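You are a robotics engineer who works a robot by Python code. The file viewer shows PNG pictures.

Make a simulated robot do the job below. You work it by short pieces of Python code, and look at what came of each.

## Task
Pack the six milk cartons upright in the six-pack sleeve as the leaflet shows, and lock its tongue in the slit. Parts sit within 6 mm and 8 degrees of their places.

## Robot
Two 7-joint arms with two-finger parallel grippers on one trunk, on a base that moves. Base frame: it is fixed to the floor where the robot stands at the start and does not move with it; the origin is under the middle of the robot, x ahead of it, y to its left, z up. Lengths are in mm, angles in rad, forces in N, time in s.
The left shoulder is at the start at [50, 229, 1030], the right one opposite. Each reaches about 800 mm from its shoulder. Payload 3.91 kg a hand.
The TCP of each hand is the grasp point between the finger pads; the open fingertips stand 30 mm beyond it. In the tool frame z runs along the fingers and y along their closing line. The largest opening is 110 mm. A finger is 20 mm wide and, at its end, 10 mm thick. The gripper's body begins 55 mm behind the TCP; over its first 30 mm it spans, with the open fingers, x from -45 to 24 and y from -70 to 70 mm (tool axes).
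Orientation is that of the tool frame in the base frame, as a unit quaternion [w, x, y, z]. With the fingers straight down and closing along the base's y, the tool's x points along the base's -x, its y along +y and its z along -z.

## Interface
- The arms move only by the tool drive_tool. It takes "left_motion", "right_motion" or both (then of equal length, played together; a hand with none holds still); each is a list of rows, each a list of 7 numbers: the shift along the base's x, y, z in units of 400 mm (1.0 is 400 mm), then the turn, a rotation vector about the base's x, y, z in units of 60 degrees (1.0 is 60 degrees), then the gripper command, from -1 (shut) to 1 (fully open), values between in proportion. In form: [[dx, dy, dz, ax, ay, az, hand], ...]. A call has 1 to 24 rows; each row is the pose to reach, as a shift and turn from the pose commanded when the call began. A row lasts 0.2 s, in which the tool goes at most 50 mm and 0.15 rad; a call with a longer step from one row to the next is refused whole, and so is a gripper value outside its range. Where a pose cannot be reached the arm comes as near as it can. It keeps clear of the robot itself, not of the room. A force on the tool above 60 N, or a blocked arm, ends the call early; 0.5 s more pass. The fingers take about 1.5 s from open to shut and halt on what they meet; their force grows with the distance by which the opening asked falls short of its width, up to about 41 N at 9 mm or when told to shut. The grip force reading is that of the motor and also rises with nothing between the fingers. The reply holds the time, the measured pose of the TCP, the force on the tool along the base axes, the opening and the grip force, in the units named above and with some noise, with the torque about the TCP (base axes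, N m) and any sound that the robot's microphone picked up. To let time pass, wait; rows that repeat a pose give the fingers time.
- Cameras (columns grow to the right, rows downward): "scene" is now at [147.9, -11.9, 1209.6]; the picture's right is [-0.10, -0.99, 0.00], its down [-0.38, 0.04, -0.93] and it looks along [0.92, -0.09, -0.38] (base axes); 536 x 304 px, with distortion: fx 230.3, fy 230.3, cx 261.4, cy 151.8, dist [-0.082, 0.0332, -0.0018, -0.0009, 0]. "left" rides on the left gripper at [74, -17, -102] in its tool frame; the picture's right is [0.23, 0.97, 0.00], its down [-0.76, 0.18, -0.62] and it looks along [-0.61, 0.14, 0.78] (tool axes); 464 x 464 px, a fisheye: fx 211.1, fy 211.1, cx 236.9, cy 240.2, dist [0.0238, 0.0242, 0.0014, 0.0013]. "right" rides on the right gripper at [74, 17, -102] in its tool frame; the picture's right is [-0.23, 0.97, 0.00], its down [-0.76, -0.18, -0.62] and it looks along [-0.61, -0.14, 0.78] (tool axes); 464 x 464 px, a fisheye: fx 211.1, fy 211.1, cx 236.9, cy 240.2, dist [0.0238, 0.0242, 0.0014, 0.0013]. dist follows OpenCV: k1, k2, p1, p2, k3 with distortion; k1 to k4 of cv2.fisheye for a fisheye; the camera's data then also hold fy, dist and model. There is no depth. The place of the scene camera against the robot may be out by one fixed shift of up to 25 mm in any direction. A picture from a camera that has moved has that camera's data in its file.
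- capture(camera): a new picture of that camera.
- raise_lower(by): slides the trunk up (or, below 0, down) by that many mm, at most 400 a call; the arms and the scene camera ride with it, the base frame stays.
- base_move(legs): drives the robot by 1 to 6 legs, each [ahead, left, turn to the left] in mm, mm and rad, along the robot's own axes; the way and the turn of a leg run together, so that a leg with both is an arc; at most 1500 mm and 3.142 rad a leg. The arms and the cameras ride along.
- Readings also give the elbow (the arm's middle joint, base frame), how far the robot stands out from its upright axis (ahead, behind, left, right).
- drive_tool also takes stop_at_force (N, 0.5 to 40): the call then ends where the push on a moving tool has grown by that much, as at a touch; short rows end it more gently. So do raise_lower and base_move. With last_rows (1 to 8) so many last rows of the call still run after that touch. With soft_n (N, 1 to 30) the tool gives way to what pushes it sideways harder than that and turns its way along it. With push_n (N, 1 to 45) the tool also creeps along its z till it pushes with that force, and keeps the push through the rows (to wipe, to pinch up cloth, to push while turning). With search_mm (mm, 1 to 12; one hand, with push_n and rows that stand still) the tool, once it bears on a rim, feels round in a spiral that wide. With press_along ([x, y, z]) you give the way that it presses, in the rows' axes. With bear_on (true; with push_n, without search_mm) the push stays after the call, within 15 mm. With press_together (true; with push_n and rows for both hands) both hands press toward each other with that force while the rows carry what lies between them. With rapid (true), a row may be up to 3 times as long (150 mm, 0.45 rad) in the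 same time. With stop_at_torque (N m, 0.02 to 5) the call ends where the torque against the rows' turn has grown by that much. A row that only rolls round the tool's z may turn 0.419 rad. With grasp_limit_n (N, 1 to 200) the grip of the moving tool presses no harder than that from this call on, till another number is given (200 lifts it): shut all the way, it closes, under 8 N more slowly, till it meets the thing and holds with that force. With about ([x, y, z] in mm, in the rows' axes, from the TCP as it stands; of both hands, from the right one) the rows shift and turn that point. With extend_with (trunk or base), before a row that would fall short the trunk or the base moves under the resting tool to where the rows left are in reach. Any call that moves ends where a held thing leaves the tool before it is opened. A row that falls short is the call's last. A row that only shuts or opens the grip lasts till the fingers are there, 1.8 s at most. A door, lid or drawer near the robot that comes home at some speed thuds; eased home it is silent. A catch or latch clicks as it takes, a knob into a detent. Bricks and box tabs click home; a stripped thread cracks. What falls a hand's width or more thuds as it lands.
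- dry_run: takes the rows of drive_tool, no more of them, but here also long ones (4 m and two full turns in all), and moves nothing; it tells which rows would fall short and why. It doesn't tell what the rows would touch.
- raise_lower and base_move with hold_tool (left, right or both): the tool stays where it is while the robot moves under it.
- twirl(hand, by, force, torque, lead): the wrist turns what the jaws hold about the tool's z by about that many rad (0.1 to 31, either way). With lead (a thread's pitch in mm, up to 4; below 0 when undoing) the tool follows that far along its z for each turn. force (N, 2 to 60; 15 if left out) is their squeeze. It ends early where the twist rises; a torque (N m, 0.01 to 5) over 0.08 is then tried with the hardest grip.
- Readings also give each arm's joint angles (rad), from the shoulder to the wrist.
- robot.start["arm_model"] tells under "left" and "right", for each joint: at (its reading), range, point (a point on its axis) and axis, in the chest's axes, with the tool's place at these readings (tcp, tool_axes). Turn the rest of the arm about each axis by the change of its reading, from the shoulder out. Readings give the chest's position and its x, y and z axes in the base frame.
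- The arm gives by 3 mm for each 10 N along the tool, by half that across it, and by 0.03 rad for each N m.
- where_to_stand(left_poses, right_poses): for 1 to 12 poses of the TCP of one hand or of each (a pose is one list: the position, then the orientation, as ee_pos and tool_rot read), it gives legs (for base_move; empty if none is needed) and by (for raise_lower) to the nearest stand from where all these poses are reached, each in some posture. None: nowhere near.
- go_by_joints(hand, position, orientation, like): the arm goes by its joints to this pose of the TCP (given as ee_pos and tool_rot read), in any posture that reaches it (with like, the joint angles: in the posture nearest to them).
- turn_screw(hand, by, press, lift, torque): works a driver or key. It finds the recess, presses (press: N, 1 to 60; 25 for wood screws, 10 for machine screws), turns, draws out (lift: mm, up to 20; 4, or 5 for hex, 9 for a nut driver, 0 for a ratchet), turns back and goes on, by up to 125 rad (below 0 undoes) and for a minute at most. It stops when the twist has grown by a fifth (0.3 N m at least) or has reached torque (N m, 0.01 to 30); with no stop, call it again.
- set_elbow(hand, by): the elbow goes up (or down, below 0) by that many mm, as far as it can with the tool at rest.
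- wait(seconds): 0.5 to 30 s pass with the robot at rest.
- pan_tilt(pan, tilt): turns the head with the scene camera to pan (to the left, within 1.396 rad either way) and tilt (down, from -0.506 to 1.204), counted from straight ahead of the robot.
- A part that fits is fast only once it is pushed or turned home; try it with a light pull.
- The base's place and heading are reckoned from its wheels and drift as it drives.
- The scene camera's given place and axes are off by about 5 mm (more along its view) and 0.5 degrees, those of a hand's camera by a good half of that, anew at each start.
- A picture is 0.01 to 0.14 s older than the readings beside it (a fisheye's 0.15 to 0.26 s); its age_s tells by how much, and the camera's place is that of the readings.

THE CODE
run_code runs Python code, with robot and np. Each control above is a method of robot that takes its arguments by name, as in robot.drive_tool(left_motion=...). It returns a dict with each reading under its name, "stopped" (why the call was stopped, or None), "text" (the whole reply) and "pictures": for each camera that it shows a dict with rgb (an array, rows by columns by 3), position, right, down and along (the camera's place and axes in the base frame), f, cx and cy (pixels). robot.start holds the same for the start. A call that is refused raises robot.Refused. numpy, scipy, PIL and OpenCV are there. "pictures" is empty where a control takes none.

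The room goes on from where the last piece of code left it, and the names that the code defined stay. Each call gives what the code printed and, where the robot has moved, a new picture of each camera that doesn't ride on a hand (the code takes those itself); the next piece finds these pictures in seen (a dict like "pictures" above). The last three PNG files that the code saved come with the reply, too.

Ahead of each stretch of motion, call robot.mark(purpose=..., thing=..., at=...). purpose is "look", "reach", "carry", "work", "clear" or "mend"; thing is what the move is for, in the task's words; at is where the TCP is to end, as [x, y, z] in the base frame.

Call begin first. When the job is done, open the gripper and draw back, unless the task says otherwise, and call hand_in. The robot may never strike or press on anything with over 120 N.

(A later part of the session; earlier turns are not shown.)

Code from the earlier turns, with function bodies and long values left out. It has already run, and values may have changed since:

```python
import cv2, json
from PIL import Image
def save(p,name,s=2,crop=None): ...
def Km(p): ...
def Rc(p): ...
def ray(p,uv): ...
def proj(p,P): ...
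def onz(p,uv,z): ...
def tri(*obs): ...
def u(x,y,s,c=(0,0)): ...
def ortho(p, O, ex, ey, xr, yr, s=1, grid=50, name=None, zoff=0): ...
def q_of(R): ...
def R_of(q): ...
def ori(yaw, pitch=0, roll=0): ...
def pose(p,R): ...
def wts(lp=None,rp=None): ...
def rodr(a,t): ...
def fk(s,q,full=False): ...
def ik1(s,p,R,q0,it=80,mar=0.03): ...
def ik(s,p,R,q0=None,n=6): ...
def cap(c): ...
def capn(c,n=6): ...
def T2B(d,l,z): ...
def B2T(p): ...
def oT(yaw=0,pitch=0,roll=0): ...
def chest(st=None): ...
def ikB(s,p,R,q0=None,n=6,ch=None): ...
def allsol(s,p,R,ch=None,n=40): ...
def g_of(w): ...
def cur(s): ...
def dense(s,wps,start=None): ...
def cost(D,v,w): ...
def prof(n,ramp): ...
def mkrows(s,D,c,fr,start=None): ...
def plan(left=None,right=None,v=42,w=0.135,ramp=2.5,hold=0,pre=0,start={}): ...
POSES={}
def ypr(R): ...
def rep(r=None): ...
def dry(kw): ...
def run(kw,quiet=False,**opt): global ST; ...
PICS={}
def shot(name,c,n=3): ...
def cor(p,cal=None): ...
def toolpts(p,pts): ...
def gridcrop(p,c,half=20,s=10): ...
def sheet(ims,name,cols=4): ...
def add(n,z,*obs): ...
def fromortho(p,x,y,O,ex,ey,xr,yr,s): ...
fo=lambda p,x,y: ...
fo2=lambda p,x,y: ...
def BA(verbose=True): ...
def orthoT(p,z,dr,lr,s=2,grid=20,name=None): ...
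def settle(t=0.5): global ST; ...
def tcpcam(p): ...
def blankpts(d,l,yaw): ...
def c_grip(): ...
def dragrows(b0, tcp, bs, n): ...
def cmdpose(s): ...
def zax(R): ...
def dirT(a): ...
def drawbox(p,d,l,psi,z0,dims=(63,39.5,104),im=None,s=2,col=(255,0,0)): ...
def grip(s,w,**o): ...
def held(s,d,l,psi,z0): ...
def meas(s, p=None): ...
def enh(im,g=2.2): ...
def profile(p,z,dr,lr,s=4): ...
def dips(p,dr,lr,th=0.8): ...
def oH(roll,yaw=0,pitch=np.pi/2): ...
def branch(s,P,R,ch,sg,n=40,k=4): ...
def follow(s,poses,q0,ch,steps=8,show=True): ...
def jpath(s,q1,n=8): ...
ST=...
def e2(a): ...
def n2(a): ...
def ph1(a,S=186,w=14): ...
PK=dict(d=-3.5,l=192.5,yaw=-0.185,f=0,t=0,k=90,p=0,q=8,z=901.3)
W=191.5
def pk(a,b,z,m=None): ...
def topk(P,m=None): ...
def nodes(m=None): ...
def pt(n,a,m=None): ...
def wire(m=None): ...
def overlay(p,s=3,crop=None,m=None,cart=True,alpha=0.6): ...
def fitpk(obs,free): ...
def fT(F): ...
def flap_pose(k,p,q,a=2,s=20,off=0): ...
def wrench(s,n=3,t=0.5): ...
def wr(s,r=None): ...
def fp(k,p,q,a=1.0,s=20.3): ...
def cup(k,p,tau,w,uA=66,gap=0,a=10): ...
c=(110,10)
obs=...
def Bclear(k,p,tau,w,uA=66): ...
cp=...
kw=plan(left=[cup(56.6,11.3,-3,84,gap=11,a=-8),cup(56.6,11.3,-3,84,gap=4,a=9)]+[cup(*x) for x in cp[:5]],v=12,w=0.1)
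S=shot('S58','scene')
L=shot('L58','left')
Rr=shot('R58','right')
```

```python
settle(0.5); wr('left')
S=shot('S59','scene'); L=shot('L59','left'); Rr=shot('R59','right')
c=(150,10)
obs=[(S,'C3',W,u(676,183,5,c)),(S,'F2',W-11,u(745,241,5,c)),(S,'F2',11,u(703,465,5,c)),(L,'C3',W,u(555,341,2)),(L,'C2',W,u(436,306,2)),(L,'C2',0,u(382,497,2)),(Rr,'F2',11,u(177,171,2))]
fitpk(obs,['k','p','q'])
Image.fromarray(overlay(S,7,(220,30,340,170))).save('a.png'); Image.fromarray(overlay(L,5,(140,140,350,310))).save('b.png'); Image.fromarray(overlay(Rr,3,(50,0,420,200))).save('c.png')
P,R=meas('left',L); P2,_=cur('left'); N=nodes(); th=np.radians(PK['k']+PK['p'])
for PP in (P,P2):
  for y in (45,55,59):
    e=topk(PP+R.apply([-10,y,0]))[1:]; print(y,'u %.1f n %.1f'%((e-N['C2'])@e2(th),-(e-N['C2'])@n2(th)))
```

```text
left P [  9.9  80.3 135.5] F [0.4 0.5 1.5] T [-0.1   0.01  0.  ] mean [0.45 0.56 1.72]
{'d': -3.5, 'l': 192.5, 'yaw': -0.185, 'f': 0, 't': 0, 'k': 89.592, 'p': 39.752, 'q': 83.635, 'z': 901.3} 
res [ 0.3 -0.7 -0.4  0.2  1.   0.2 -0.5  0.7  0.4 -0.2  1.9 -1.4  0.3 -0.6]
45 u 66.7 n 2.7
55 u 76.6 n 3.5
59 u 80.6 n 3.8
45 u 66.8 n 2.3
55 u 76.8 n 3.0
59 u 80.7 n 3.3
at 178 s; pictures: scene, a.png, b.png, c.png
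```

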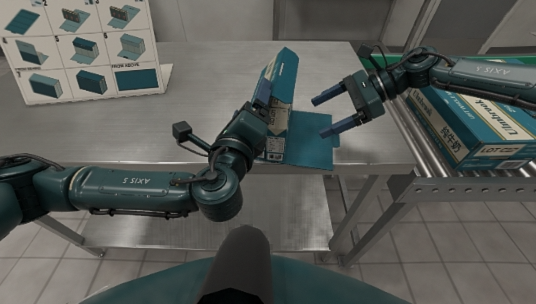

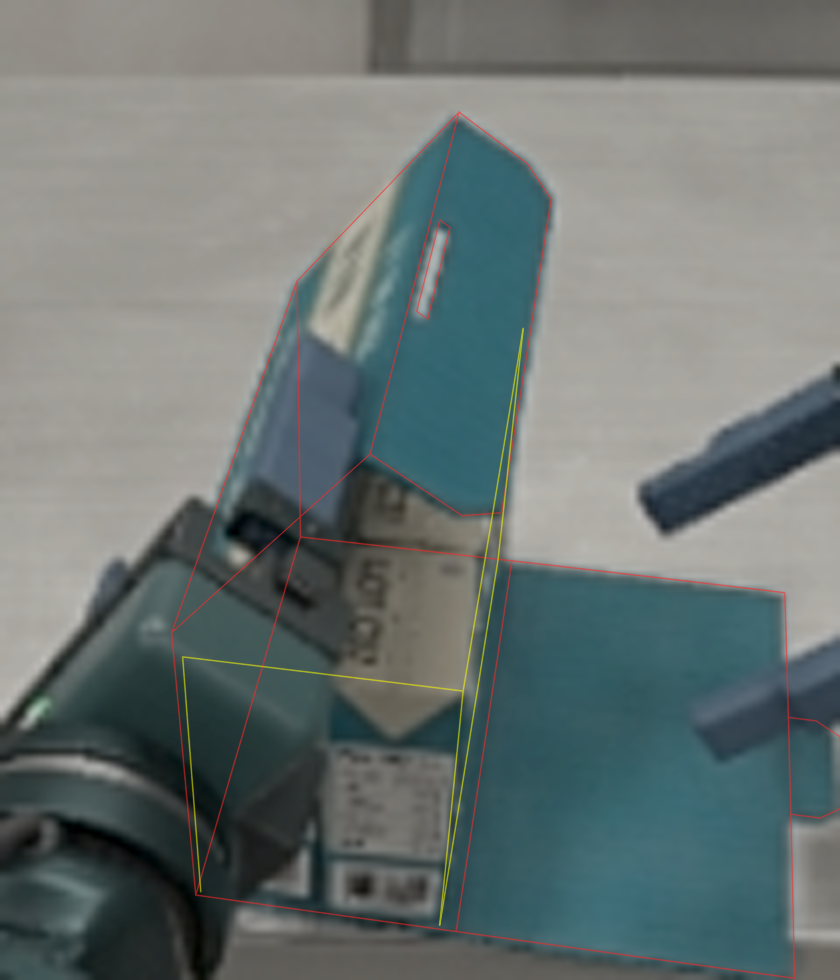

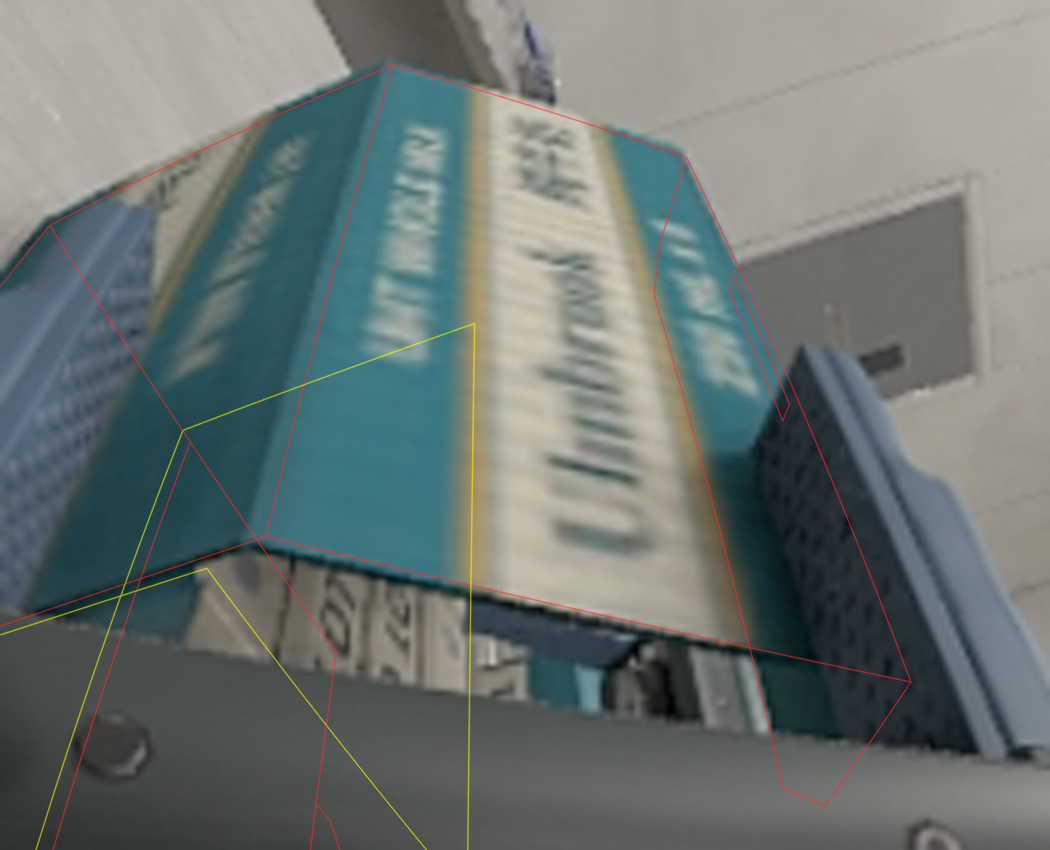

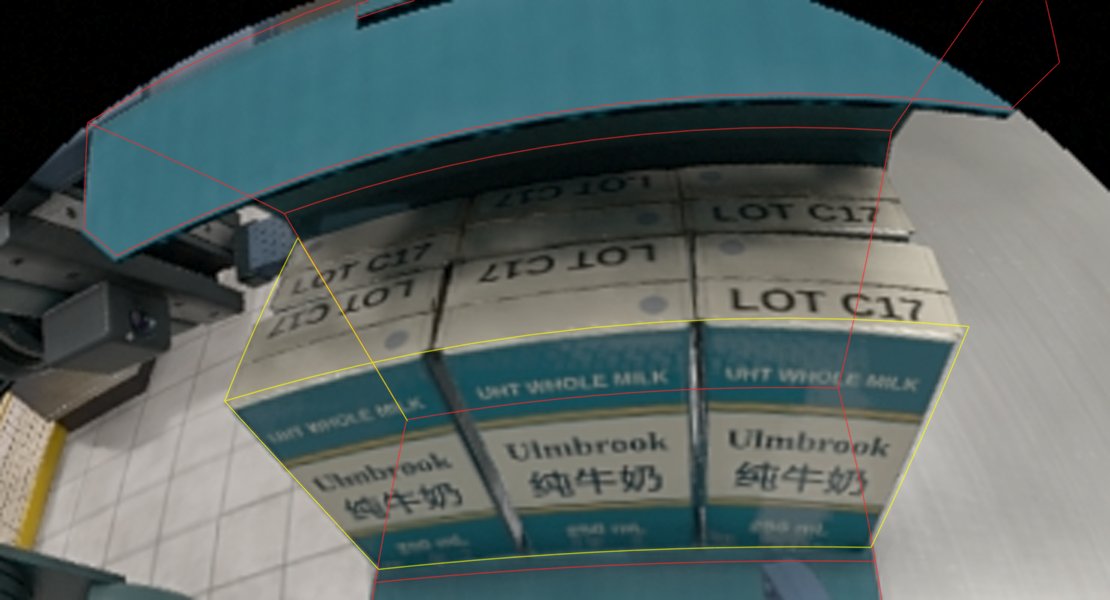

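```python
for k,p in PICS.items():
    if p['cam']=='scene': print(k,B2T(p['position']).round(),np.round(p['along'],2),end=' | ')
save(PICS['S59'],'a.png',5,(350,30,536,210))
```

```text
S2 [-159.  352. 1318.] [ 0.71 -0.18 -0.68] | S3 [-159.  351. 1317.] [ 0.71 -0.18 -0.68] | S6 [-160.  351. 1317.] [ 0.71 -0.18 -0.68] | S7 [-161.  351. 1318.] [ 0.71 -0.18 -0.68] | S8 [-160.  351. 1317.] [ 0.71 -0.18 -0.68] | S9 [-159.  351. 1317.] [ 0.71 -0.18 -0.68] | S11 [-160.  351. 1318.] [ 0.71 -0.18 -0.68] | S12 [-160.  351. 1318.] [ 0.71 -0.18 -0.68] | S13 [-159.  352. 1318.] [ 0.71 -0.18 -0.68] | S17 [-163.  277. 1307.] [ 0.61 -0.25 -0.75] | S18 [-163.  277. 1307.] [ 0.61 -0.25 -0.75] | S19 [-163.  277. 1307.] [ 0.61 -0.25 -0.75] | S20 [-163.  277. 1308.] [ 0.61 -0.25 -0.75] | S22 [-163.  277. 1309.] [ 0.61 -0.25 -0.75] | S24 [-163.  277. 1308.] [ 0.61 -0.25 -0.75] | S26 [-163.  277. 1307.] [ 0.61 -0.25 -0.75] | S28 [-163.  277. 1306.] [ 0.61 -0.25 -0.75] | S29 [-163.  277. 1306.] [ 0.61 -0.25 -0.75] | S30 [-163.  277. 1306.] [ 0.61 -0.25 -0.75] | S31 [-163.  277. 1308.] [ 0.61 -0.25 -0.75] | S33 [-163.  277. 1306.] [ 0.61 -0.25 -0.75] | S35 [-163.  277. 1307.] [ 0.61 -0.25 -0.75] | S37 [-163.  277. 1308.] [ 0.61 -0.25 -0.75] | S39 [-163.  277. 1306.] [ 0.61 -0.25 -0.75] | S40 [-163.  276. 1306.] [ 0.61 -0.25 -0.75] | S41 [-163.  276. 1306.] [ 0.61 -0.25 -0.75] | S42 [-323.  249. 1311.] [ 0.61 -0.25 -0.75] | S44 [-323.  250. 1312.] [ 0.61 -0.25 -0.75] | S45 [-323.  249. 1312.] [ 0.61 -0.25 -0.75] | S46 [-323.  249. 1312.] [ 0.61 -0.25 -0.75] | S50 [-323.  249. 1312.] [ 0.61 -0.25 -0.75] | S51 [-323.  249. 1310.] [ 0.61 -0.25 -0.75] | S52 [-323.  249. 1310.] [ 0.61 -0.25 -0.75] | S53 [-323.  249. 1312.] [ 0.61 -0.25 -0.75] | S55 [-323.  249. 1311.] [ 0.61 -0.25 -0.75] | S56 [-324.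  249. 1310.] [ 0.61 -0.25 -0.75] | S57 [-323.  249. 1312.] [ 0.61 -0.25 -0.75] | S58 [-323.  249. 1312.] [ 0.61 -0.25 -0.75] | S59 [-323.  249. 1312.] [ 0.61 -0.25 -0.75] |
at 178 s; pictures: a.png
```

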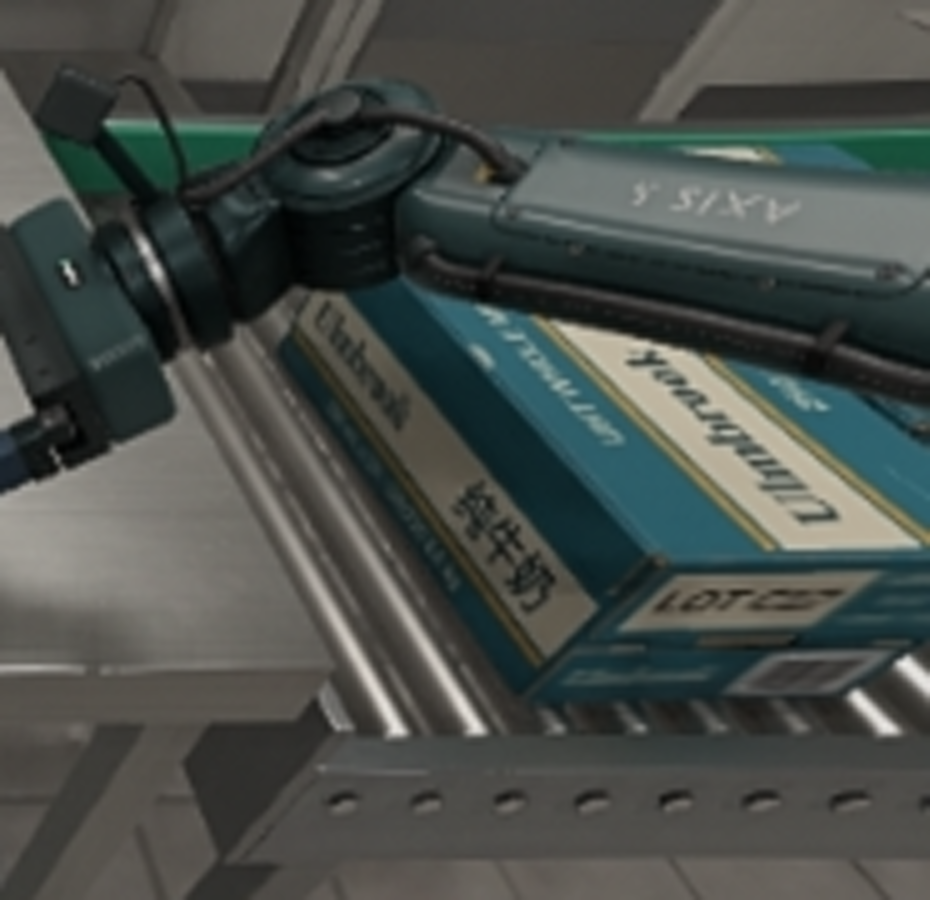

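```python
S=cor(PICS['S59']); c=(350,30)
for z in (860,880,900):
    B=onz(S,u(525,697,5,c),z); B2=onz(S,u(280,350,5,c),z)
    r=ray(S,u(660,560,5,c)); t=np.linalg.norm((B-S['position'])[:2])/np.linalg.norm(r[:2]); print(z,B2T(B).round(),B2T(B2).round(),'top',B2T(S['position']+t*r).round())
ims=[]
for nm in ('S13','S41'):
    p=PICS[nm]; im=cv2.resize(p['rgb'],None,fx=2,fy=2,interpolation=cv2.INTER_CUBIC)
    for z,col in ((860,(255,0,0)),(880,(0,255,0)),(900,(255,255,0))):
        for q in (u(525,697,5,c),u(280,350,5,c)):
            uv=proj(cor(p),onz(S,q,z)); cv2.circle(im,tuple(int(x) for x in (uv+.5)*2),3,col,-1)
    ims.append(im)
Image.fromarray(np.vstack(ims)).save('a.png')
```

```text
860 [   3. -241.  860.] [ 290. -235.  860.] top [   5. -240.  958.]
880 [ -11. -220.  880.] [ 263. -214.  880.] top [  -9. -218.  973.]
900 [ -26. -198.  900.] [ 236. -192.  900.] top [ -24. -197.  989.]
at 178 s; pictures: a.png
```

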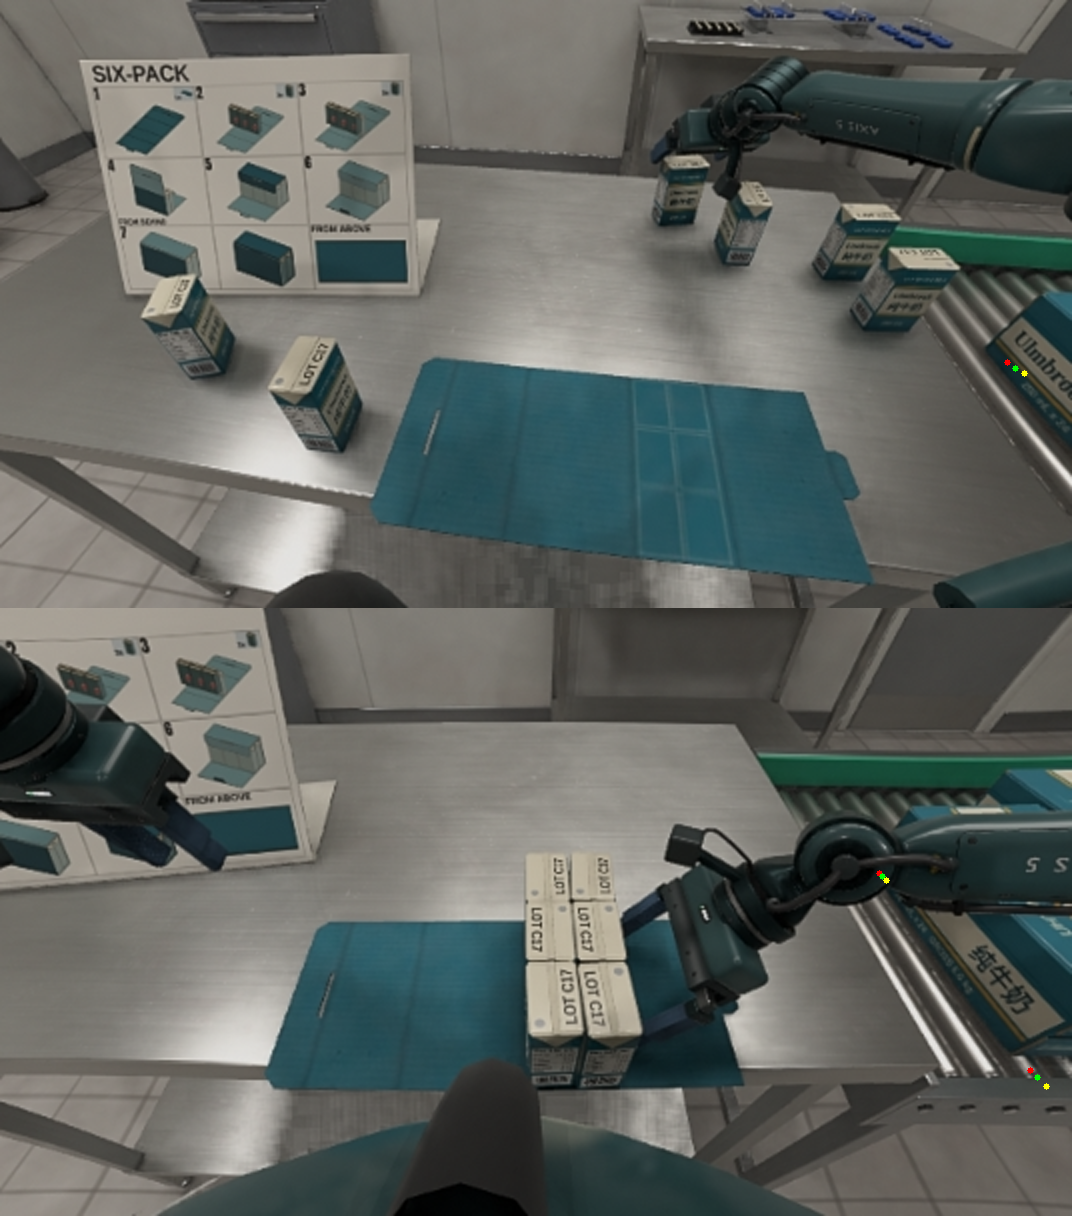

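```python
def ef(x): return np.array([-np.cos(np.radians(x)),np.sin(np.radians(x))])
def rp(a,U,phi,xi=10,w=None):
    # U: place (b,z) of the point of the tip face that lies at tool x = xi
    b=np.array(U,float)-xi*ef(phi+90)+30*ef(phi)
    return pk(a,b[0],b[1]), oT(PK['yaw']-np.pi/2,np.radians(phi-90)), w
Us=np.array([-98,-15.7]); Upre=Us+42*ef(50)
cp=[(90,50,5,90),(90,64,9,86),(90,76,11,79),(90,86,12.5,73)]
kw=plan(left=[cup(*x,gap=1.75) for x in cp],right=[rp(50,Upre+[18,32],44,w=45),rp(4.5,Upre,50,w=0)],v=14,w=0.09,hold=2)
dry(kw)
print([ (topk(P).round().tolist()) for (P,R) in POSES['left']]); print([ (topk(P).round().tolist()) for (P,R) in POSES['right']])
ps=[('pre',*rp(4.5,Upre,50)[:2]),('scoop',*rp(4.5,Us,50)[:2]),('up',*rp(20,93*ef(40),18)[:2]),('mid',*rp(96,93*ef(46),10)[:2]),('pinch',*rp(96,108*ef(48),8,xi=-3)[:2]),('half',*rp(96,108*ef(32),54,xi=-3)[:2]),('end',*rp(96,108*ef(15),100,xi=-3)[:2]),('push',*rp(96,93*ef(60),15)[:2]),('shut',*rp(96,95*ef(90),15)[:2])]
q=follow('right',ps,np.array(ST['right_joint angles']),chest())
```

```text
dry 14 rows: every row is in reach
[[10.0, 80.0, 135.0], [10.0, 79.0, 135.0], [10.0, 77.0, 134.0], [10.0, 75.0, 132.0], [10.0, 72.0, 131.0], [10.0, 69.0, 129.0], [10.0, 67.0, 127.0], [10.0, 64.0, 126.0], [10.0, 62.0, 124.0], [10.0, 60.0, 122.0], [10.0, 59.0, 121.0], [10.0, 58.0, 120.0], [10.0, 58.0, 120.0], [10.0, 58.0, 120.0]]
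[[90.0, -83.0, 83.0], [86.0, -91.0, 81.0], [80.0, -102.0, 78.0], [74.0, -113.0, 75.0], [66.0, -123.0, 71.0], [57.0, -131.0, 66.0], [47.0, -137.0, 60.0], [36.0, -142.0, 54.0], [26.0, -146.0, 48.0], [16.0, -149.0, 41.0], [8.0, -151.0, 35.0], [4.0, -152.0, 33.0], [4.0, -152.0, 33.0], [4.0, -152.0, 33.0]]
  pre      [ 1.69  1.16 -2.07  1.94 -1.05  0.69 -0.99] err 0.000 elbow [-262. -259. 1192.] wrist [ -49.  -78. 1080.]
  scoop    [ 1.62  1.06 -2.09  1.9  -1.09  0.57 -0.96] err 0.000 elbow [-233. -243. 1183.] wrist [ -45.  -51. 1048.]
  up       [ 1.17  1.14 -1.6   1.78 -0.33  0.66 -1.73] err 0.000 elbow [-264. -254. 1126.] wrist [ -36.  -90. 1020.]
  mid      [ 1.11  0.93 -1.49  1.4  -0.18  0.88 -1.85] err 0.001 elbow [-220. -219. 1097.] wrist [  39. -103.  997.]
  pinch    [ 1.13  0.97 -1.47  1.43 -0.16  0.89 -1.83] err 0.000 elbow [-225. -225. 1105.] wrist [  38. -110. 1015.]
  half     [ 1.77  0.86 -2.    1.58 -0.91  0.86 -0.97] err 0.000 elbow [-188. -205. 1219.] wrist [  51.  -40. 1138.]
  end      [ 1.93  0.34 -2.29  1.41 -1.18  1.23 -0.53] err 0.000 elbow [-118.  -72. 1278.] wrist [  79.  113. 1145.]
  push     [ 1.19  0.93 -1.51  1.47 -0.32  0.8  -1.69] err 0.001 elbow [-213. -218. 1111.] wrist [  43.  -82. 1029.]
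  shut     [ 1.24  0.84 -1.53  1.49 -0.35  0.7  -1.61] err 0.000 elbow [-191. -200. 1114.] wrist [  51.  -37. 1044.]
at 178 s; pictures: scene
```

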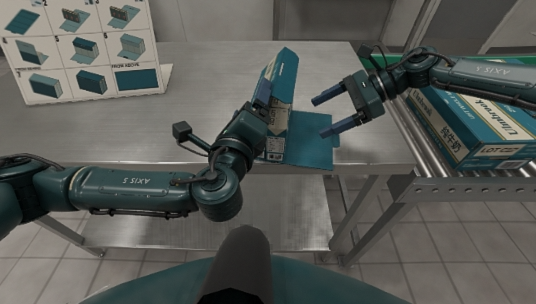

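```python
robot.mark(purpose='work',thing='top of the sleeve',at=[float(x) for x in cup(90,86,12.5,73,gap=1.75)[0]])
run(kw); wr('left'); wr('right')
PK.update(k=90,p=86)
S=shot('S60','scene'); L=shot('L60','left'); Rr=shot('R60','right')
Image.fromarray(overlay(S,5,(170,40,420,220))).save('a.png'); Image.fromarray(overlay(L,2)).save('b.png'); Image.fromarray(overlay(Rr,2)).save('c.png')
```

```text
left T [  18.   245.7 1022.4] z [ 0.983 -0.183 -0.003] y [-0.174 -0.942  0.286] F [-0.3 -0.5  0. ] w 73.0 gf 0.1 q [ 1.14  0.39 -1.76  2.08 -0.52 -1.57 -1.18] elb [-130.  577. 1060.]
right T [-26.4  41.  935. ] z [ 0.123  0.628 -0.769] y [ 0.982 -0.187  0.005] F [0.5 0.4 0.1] w 37.5 gf 0.0 q [ 1.66  1.17 -2.03  1.93 -1.07  0.7  -0.98] elb [-263. -260. 1188.]
>> left joints allow a turn about the tool's z of: [2.793, -4.189]
>> right joints allow a turn about the tool's z of: [4.189, -2.094]
t 181.9 chest [73.4, 239.2, 1187.1]
left P [ 11.3  56.3 121.1] F [-0.3 -0.5  0. ] T [-0.06 -0.02  0.  ] mean [-0.    0.06  1.05]
right P [   5.3 -153.1   33.7] F [0.4 0.5 0.1] T [ 0.02 -0.01 -0.01] mean [ 0.08 -0.22 -0.08]
at 183 s; pictures: scene, a.png, b.png, c.png
```

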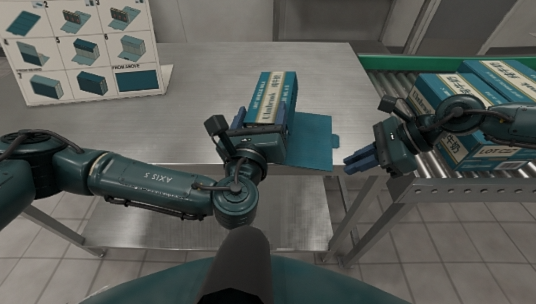

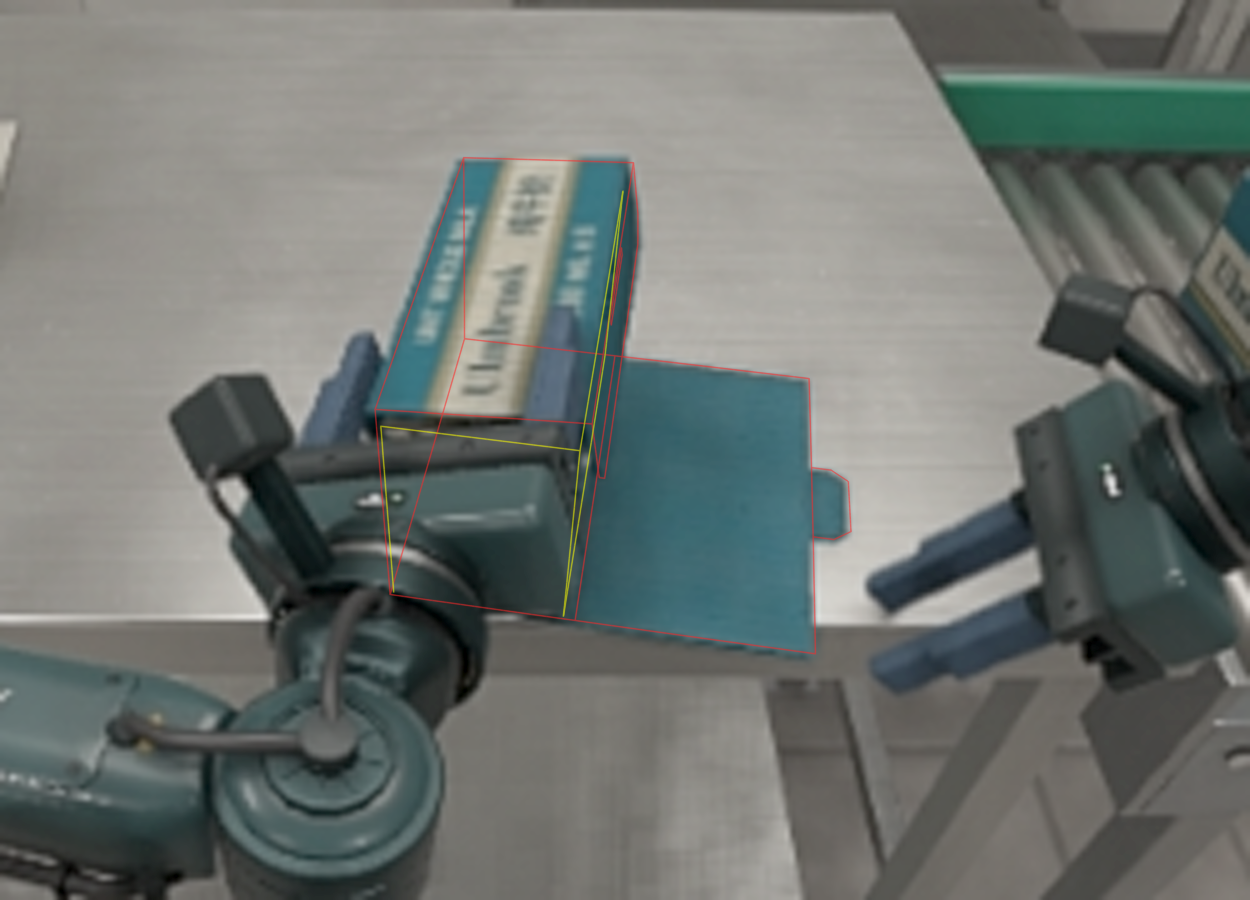

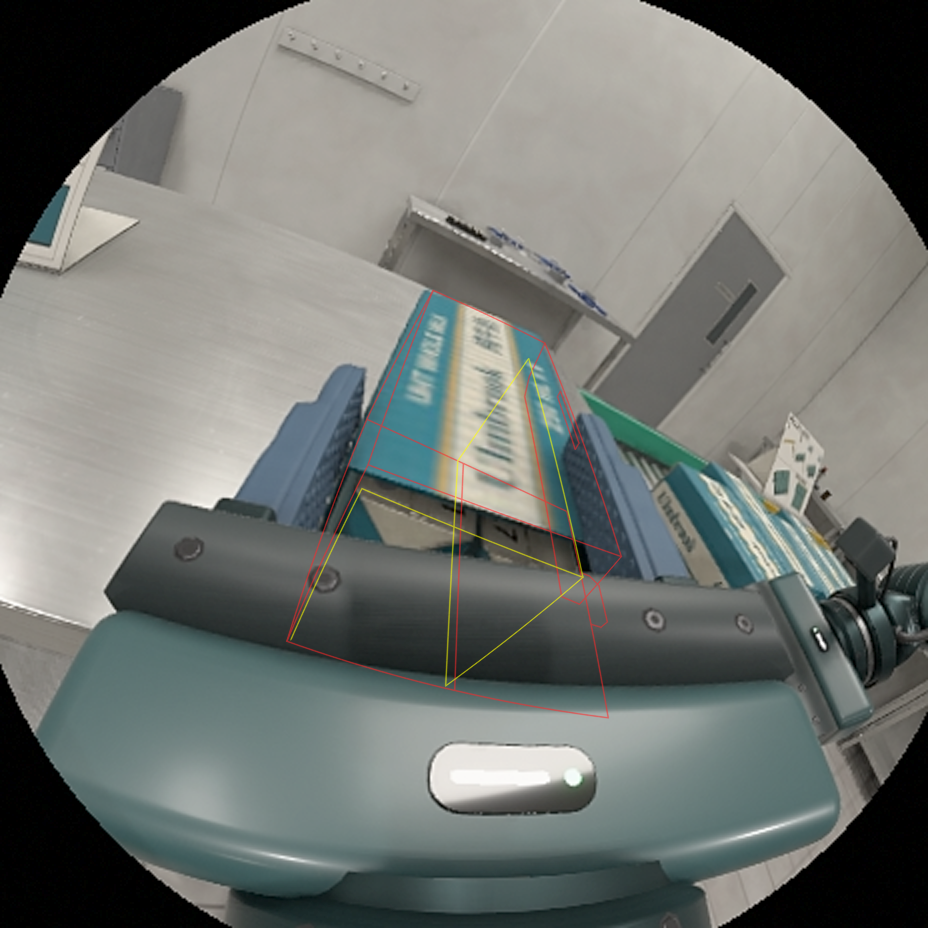

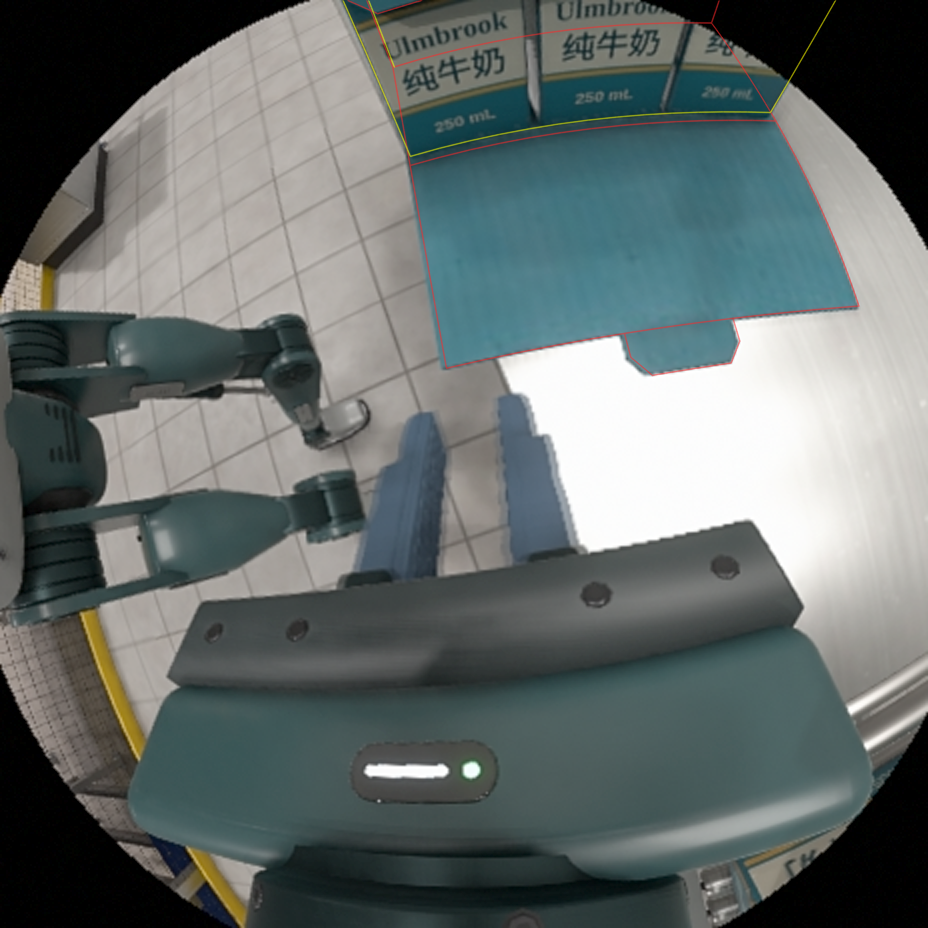

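```python
grip('right',0,grasp_limit_n=200,quiet=True); print(ST['right_width'])
def under(a,f,phi,w=None):
    if phi>f: U=108*ef(f)-15.5*ef(phi)-0.75*ef(f+90)
    else: U=92.5*ef(f)-0.75*ef(f+90)
    return rp(a,U,phi,w=w)
wp=[rp(4.5,Us+14*ef(50),50,w=0),rp(4.5,Us+[0,0.5],50,w=0),under(4.5,5,48,0),under(5,14,42,0),under(12,24,32,0),under(32,34,21,0),under(65,42,13,25),under(96,46,9,66)]
kw1=plan(right=wp[:2],v=11,w=0.09)
dry(kw1)
kw2=plan(right=wp[2:],v=12,w=0.09,start={'right':wp[1][:2]})
def low(P,R,w=0):
    pts=[P+R.apply([x,y,z]) for x in(-10,10) for y,z in ((w/2+10,30),(-w/2-10,30),(w/2+15,2),(-w/2-15,2))]+[P+R.apply([x,y,z]) for x in(-45,24) for y in(-70,70) for z in(-55,-85)]
    T=np.array([B2T(p) for p in pts]); return round(min(max(-2-t[0],t[2]-900.5) for t in T),1)
print([low(P,R) for P,R in POSES['right']], len(kw2['right_motion']))
```

```text
0.0
dry 6 rows: every row is in reach
[np.float64(5.2), np.float64(5.1), np.float64(6.8), np.float64(8.5), np.float64(17.1), np.float64(24.4), np.float64(30.7), np.float64(30.3), np.float64(29.1), np.float64(28.0), np.float64(27.1), np.float64(26.4), np.float64(26.0), np.float64(25.8)] 14
at 184 s; pictures: scene
```

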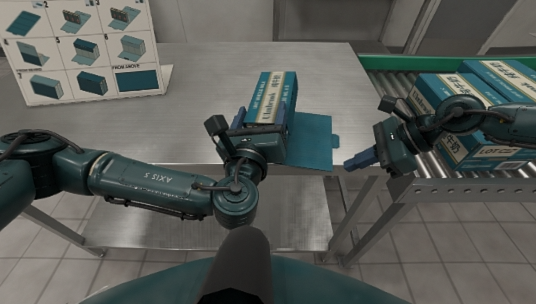

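```python
robot.mark(purpose='reach',thing='front wall of the sleeve',at=[float(x) for x in wp[1][0]])
run(plan(right=wp[:2],v=11,w=0.09),quiet=True); wr('right')
Rr=shot('R61','right'); Image.fromarray(overlay(Rr,4,(130,100,400,300))).save('c.png')
```

```text
right P [   5.2 -126.6   -0.6] F [-0.  -0.1 -0.5] T [-0.   -0.04 -0.01] mean None
at 185 s; pictures: scene, c.png
```

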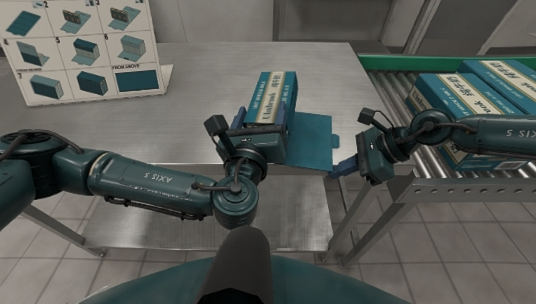

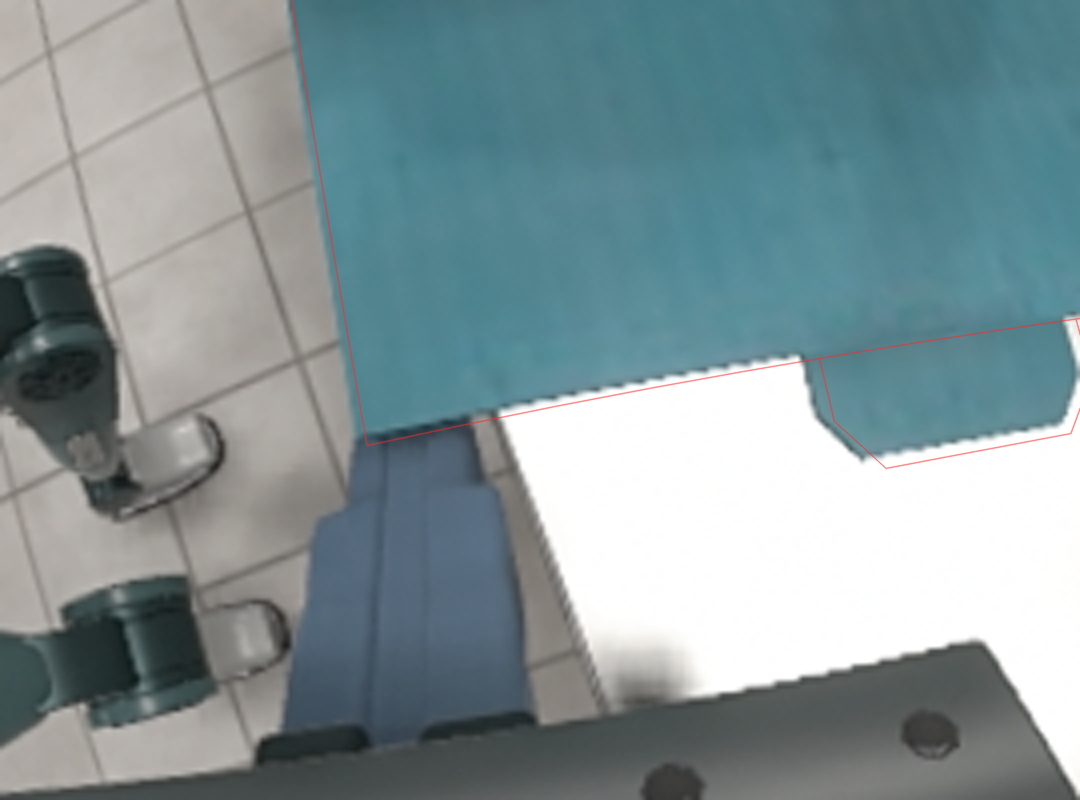

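```python
robot.mark(purpose='work',thing='front wall of the sleeve',at=[float(x) for x in wp[-1][0]])
kw=plan(right=wp[2:],v=10,w=0.08,hold=2); dry(kw)
run(kw); wr('right'); wr('left')
PK.update(f=46,t=0)
S=shot('S62','scene'); L=shot('L62','left'); Rr=shot('R62','right')
Image.fromarray(overlay(S,5,(170,40,420,220))).save('a.png'); Image.fromarray(overlay(Rr,2)).save('c.png')
```

```text
dry 19 rows: every row is in reach
left T [  17.9  245.8 1022.3] z [ 0.983 -0.181 -0.003] y [-0.173 -0.943  0.284] F [-0.6  1.   1.3] w 73.0 gf 0.1 q [ 1.14  0.39 -1.76  2.08 -0.52 -1.57 -1.18] elb [-131.  577. 1064.]
right T [ 73.6  82.6 964.6] z [ 0.182  0.97  -0.163] y [ 0.983 -0.183  0.004] F [ 0.2 -1.5 -0.9] w 65.4 gf 0.1 q [ 1.09  0.93 -1.46  1.39 -0.19  0.89 -1.86] elb [-223. -217. 1095.]
>> right joints allow a turn about the tool's z of: [5.411, -1.571]
t 189.2 chest [73.3, 239.1, 1187.3]
right P [ 96.  -93.8  63.3] F [ 0.5 -1.5 -0.9] T [-0.01  0.03 -0.08] mean [ 0.01 -0.94 -0.77]
left P [ 11.2  56.3 121. ] F [-0.8  0.9  1.3] T [-0.03  0.01 -0.03] mean [-0.23 -0.25  0.92]
at 189 s; pictures: scene, a.png, c.png
```

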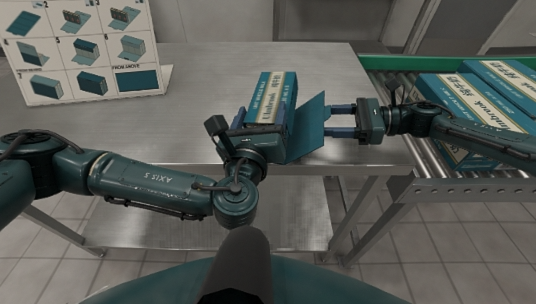

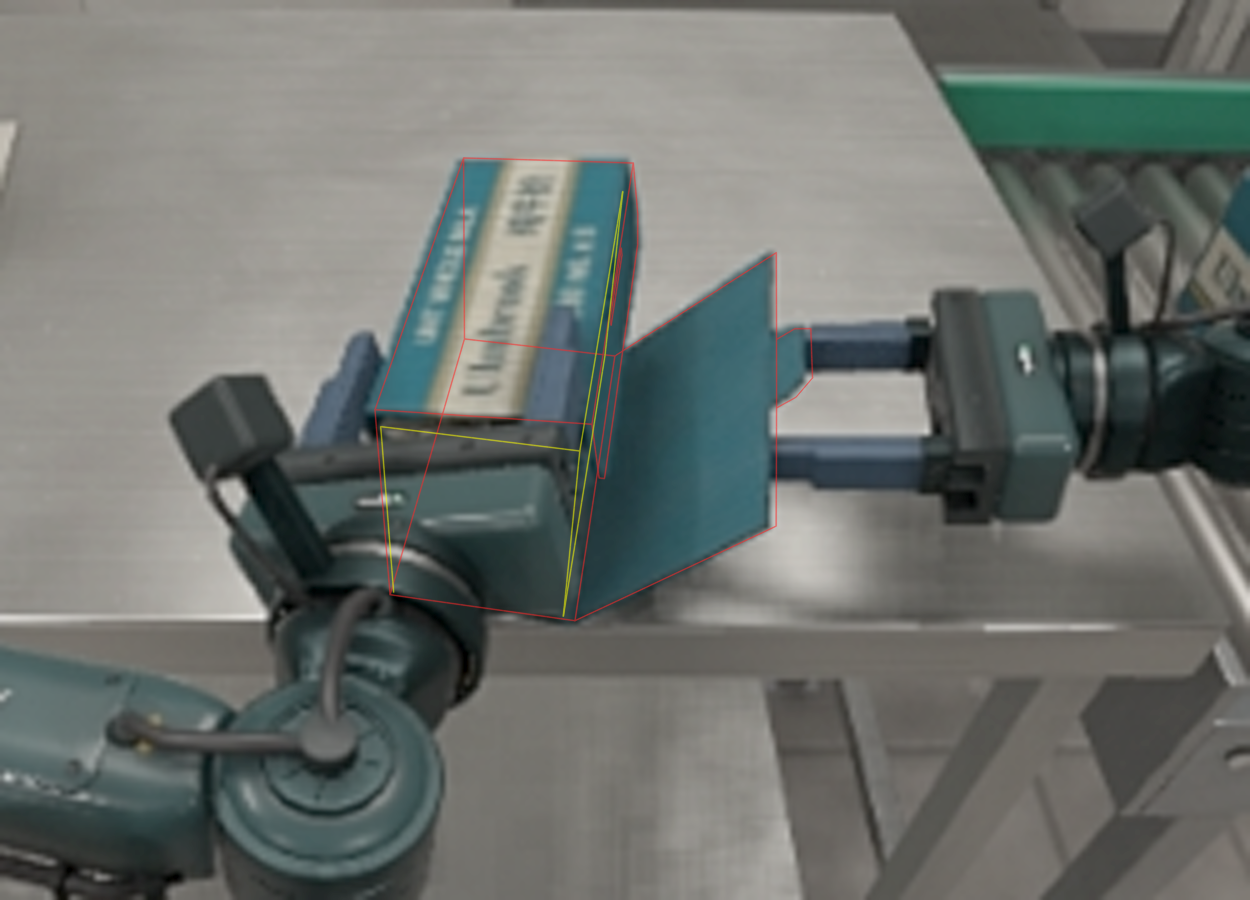

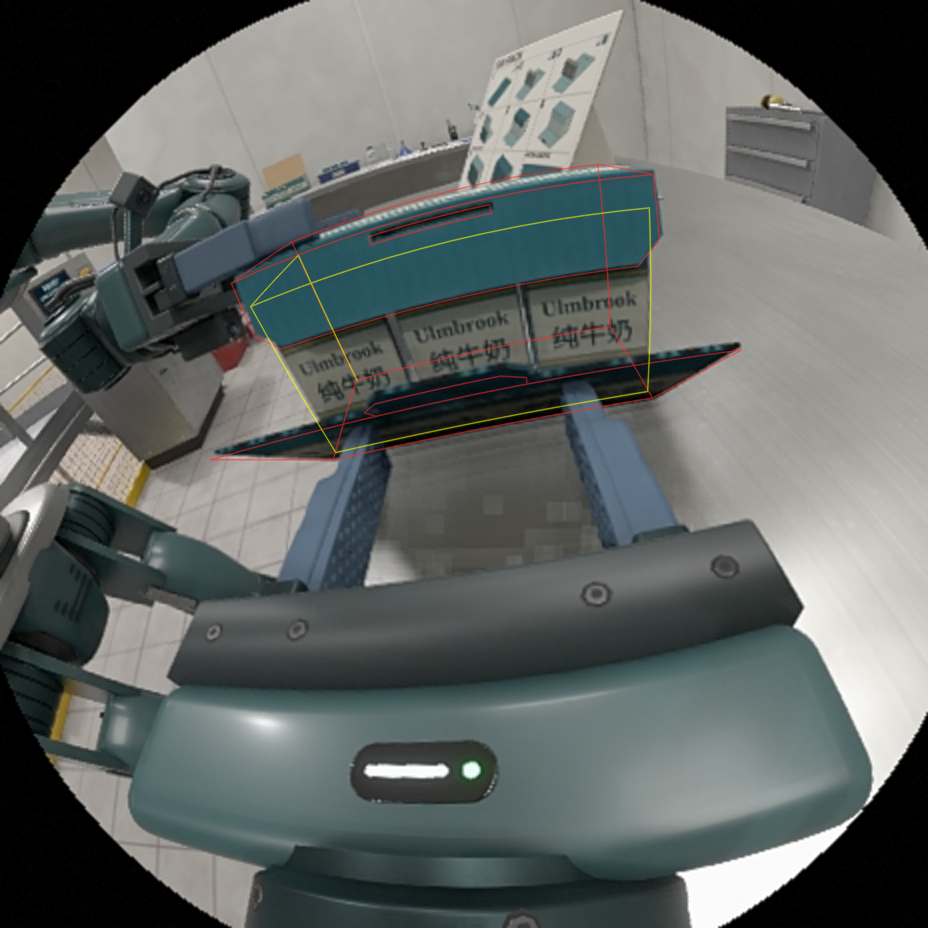

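```python
settle(0.5); wr('right')
Rr=shot('R63','right',6); S=shot('S63','scene')
obs=[(Rr,'CT',0,u(214,453,2)),(Rr,'CT',W,u(740,346,2)),(S,'CT',0,u(771,525,5,(170,40))),(S,'CT',W,u(772,253,5,(170,40)))]
fitpk(obs,['f'])
Image.fromarray(overlay(Rr,5,(100,70,380,270),cart=False,alpha=0.45)).save('a.png')
im=Rr['rgb'][70:270,100:380]; Image.fromarray(cv2.resize((255*(im/255.)**0.55).astype(np.uint8),None,fx=5,fy=5,interpolation=cv2.INTER_CUBIC)).save('b.png')
```

```text
right P [ 95.9 -93.9  63.4] F [ 0.1 -0.7 -0.7] T [-0.01  0.05 -0.08] mean [-0.09 -0.73 -0.76]
{'d': -3.5, 'l': 192.5, 'yaw': -0.185, 'f': 46.904, 't': 0, 'k': 90, 'p': 86, 'q': 83.635, 'z': 901.3} 
res [-2.3  1.1 -0.2 -0.6  0.4 -0.3  0.4 -0.6]
at 190 s; pictures: scene, a.png, b.png
```

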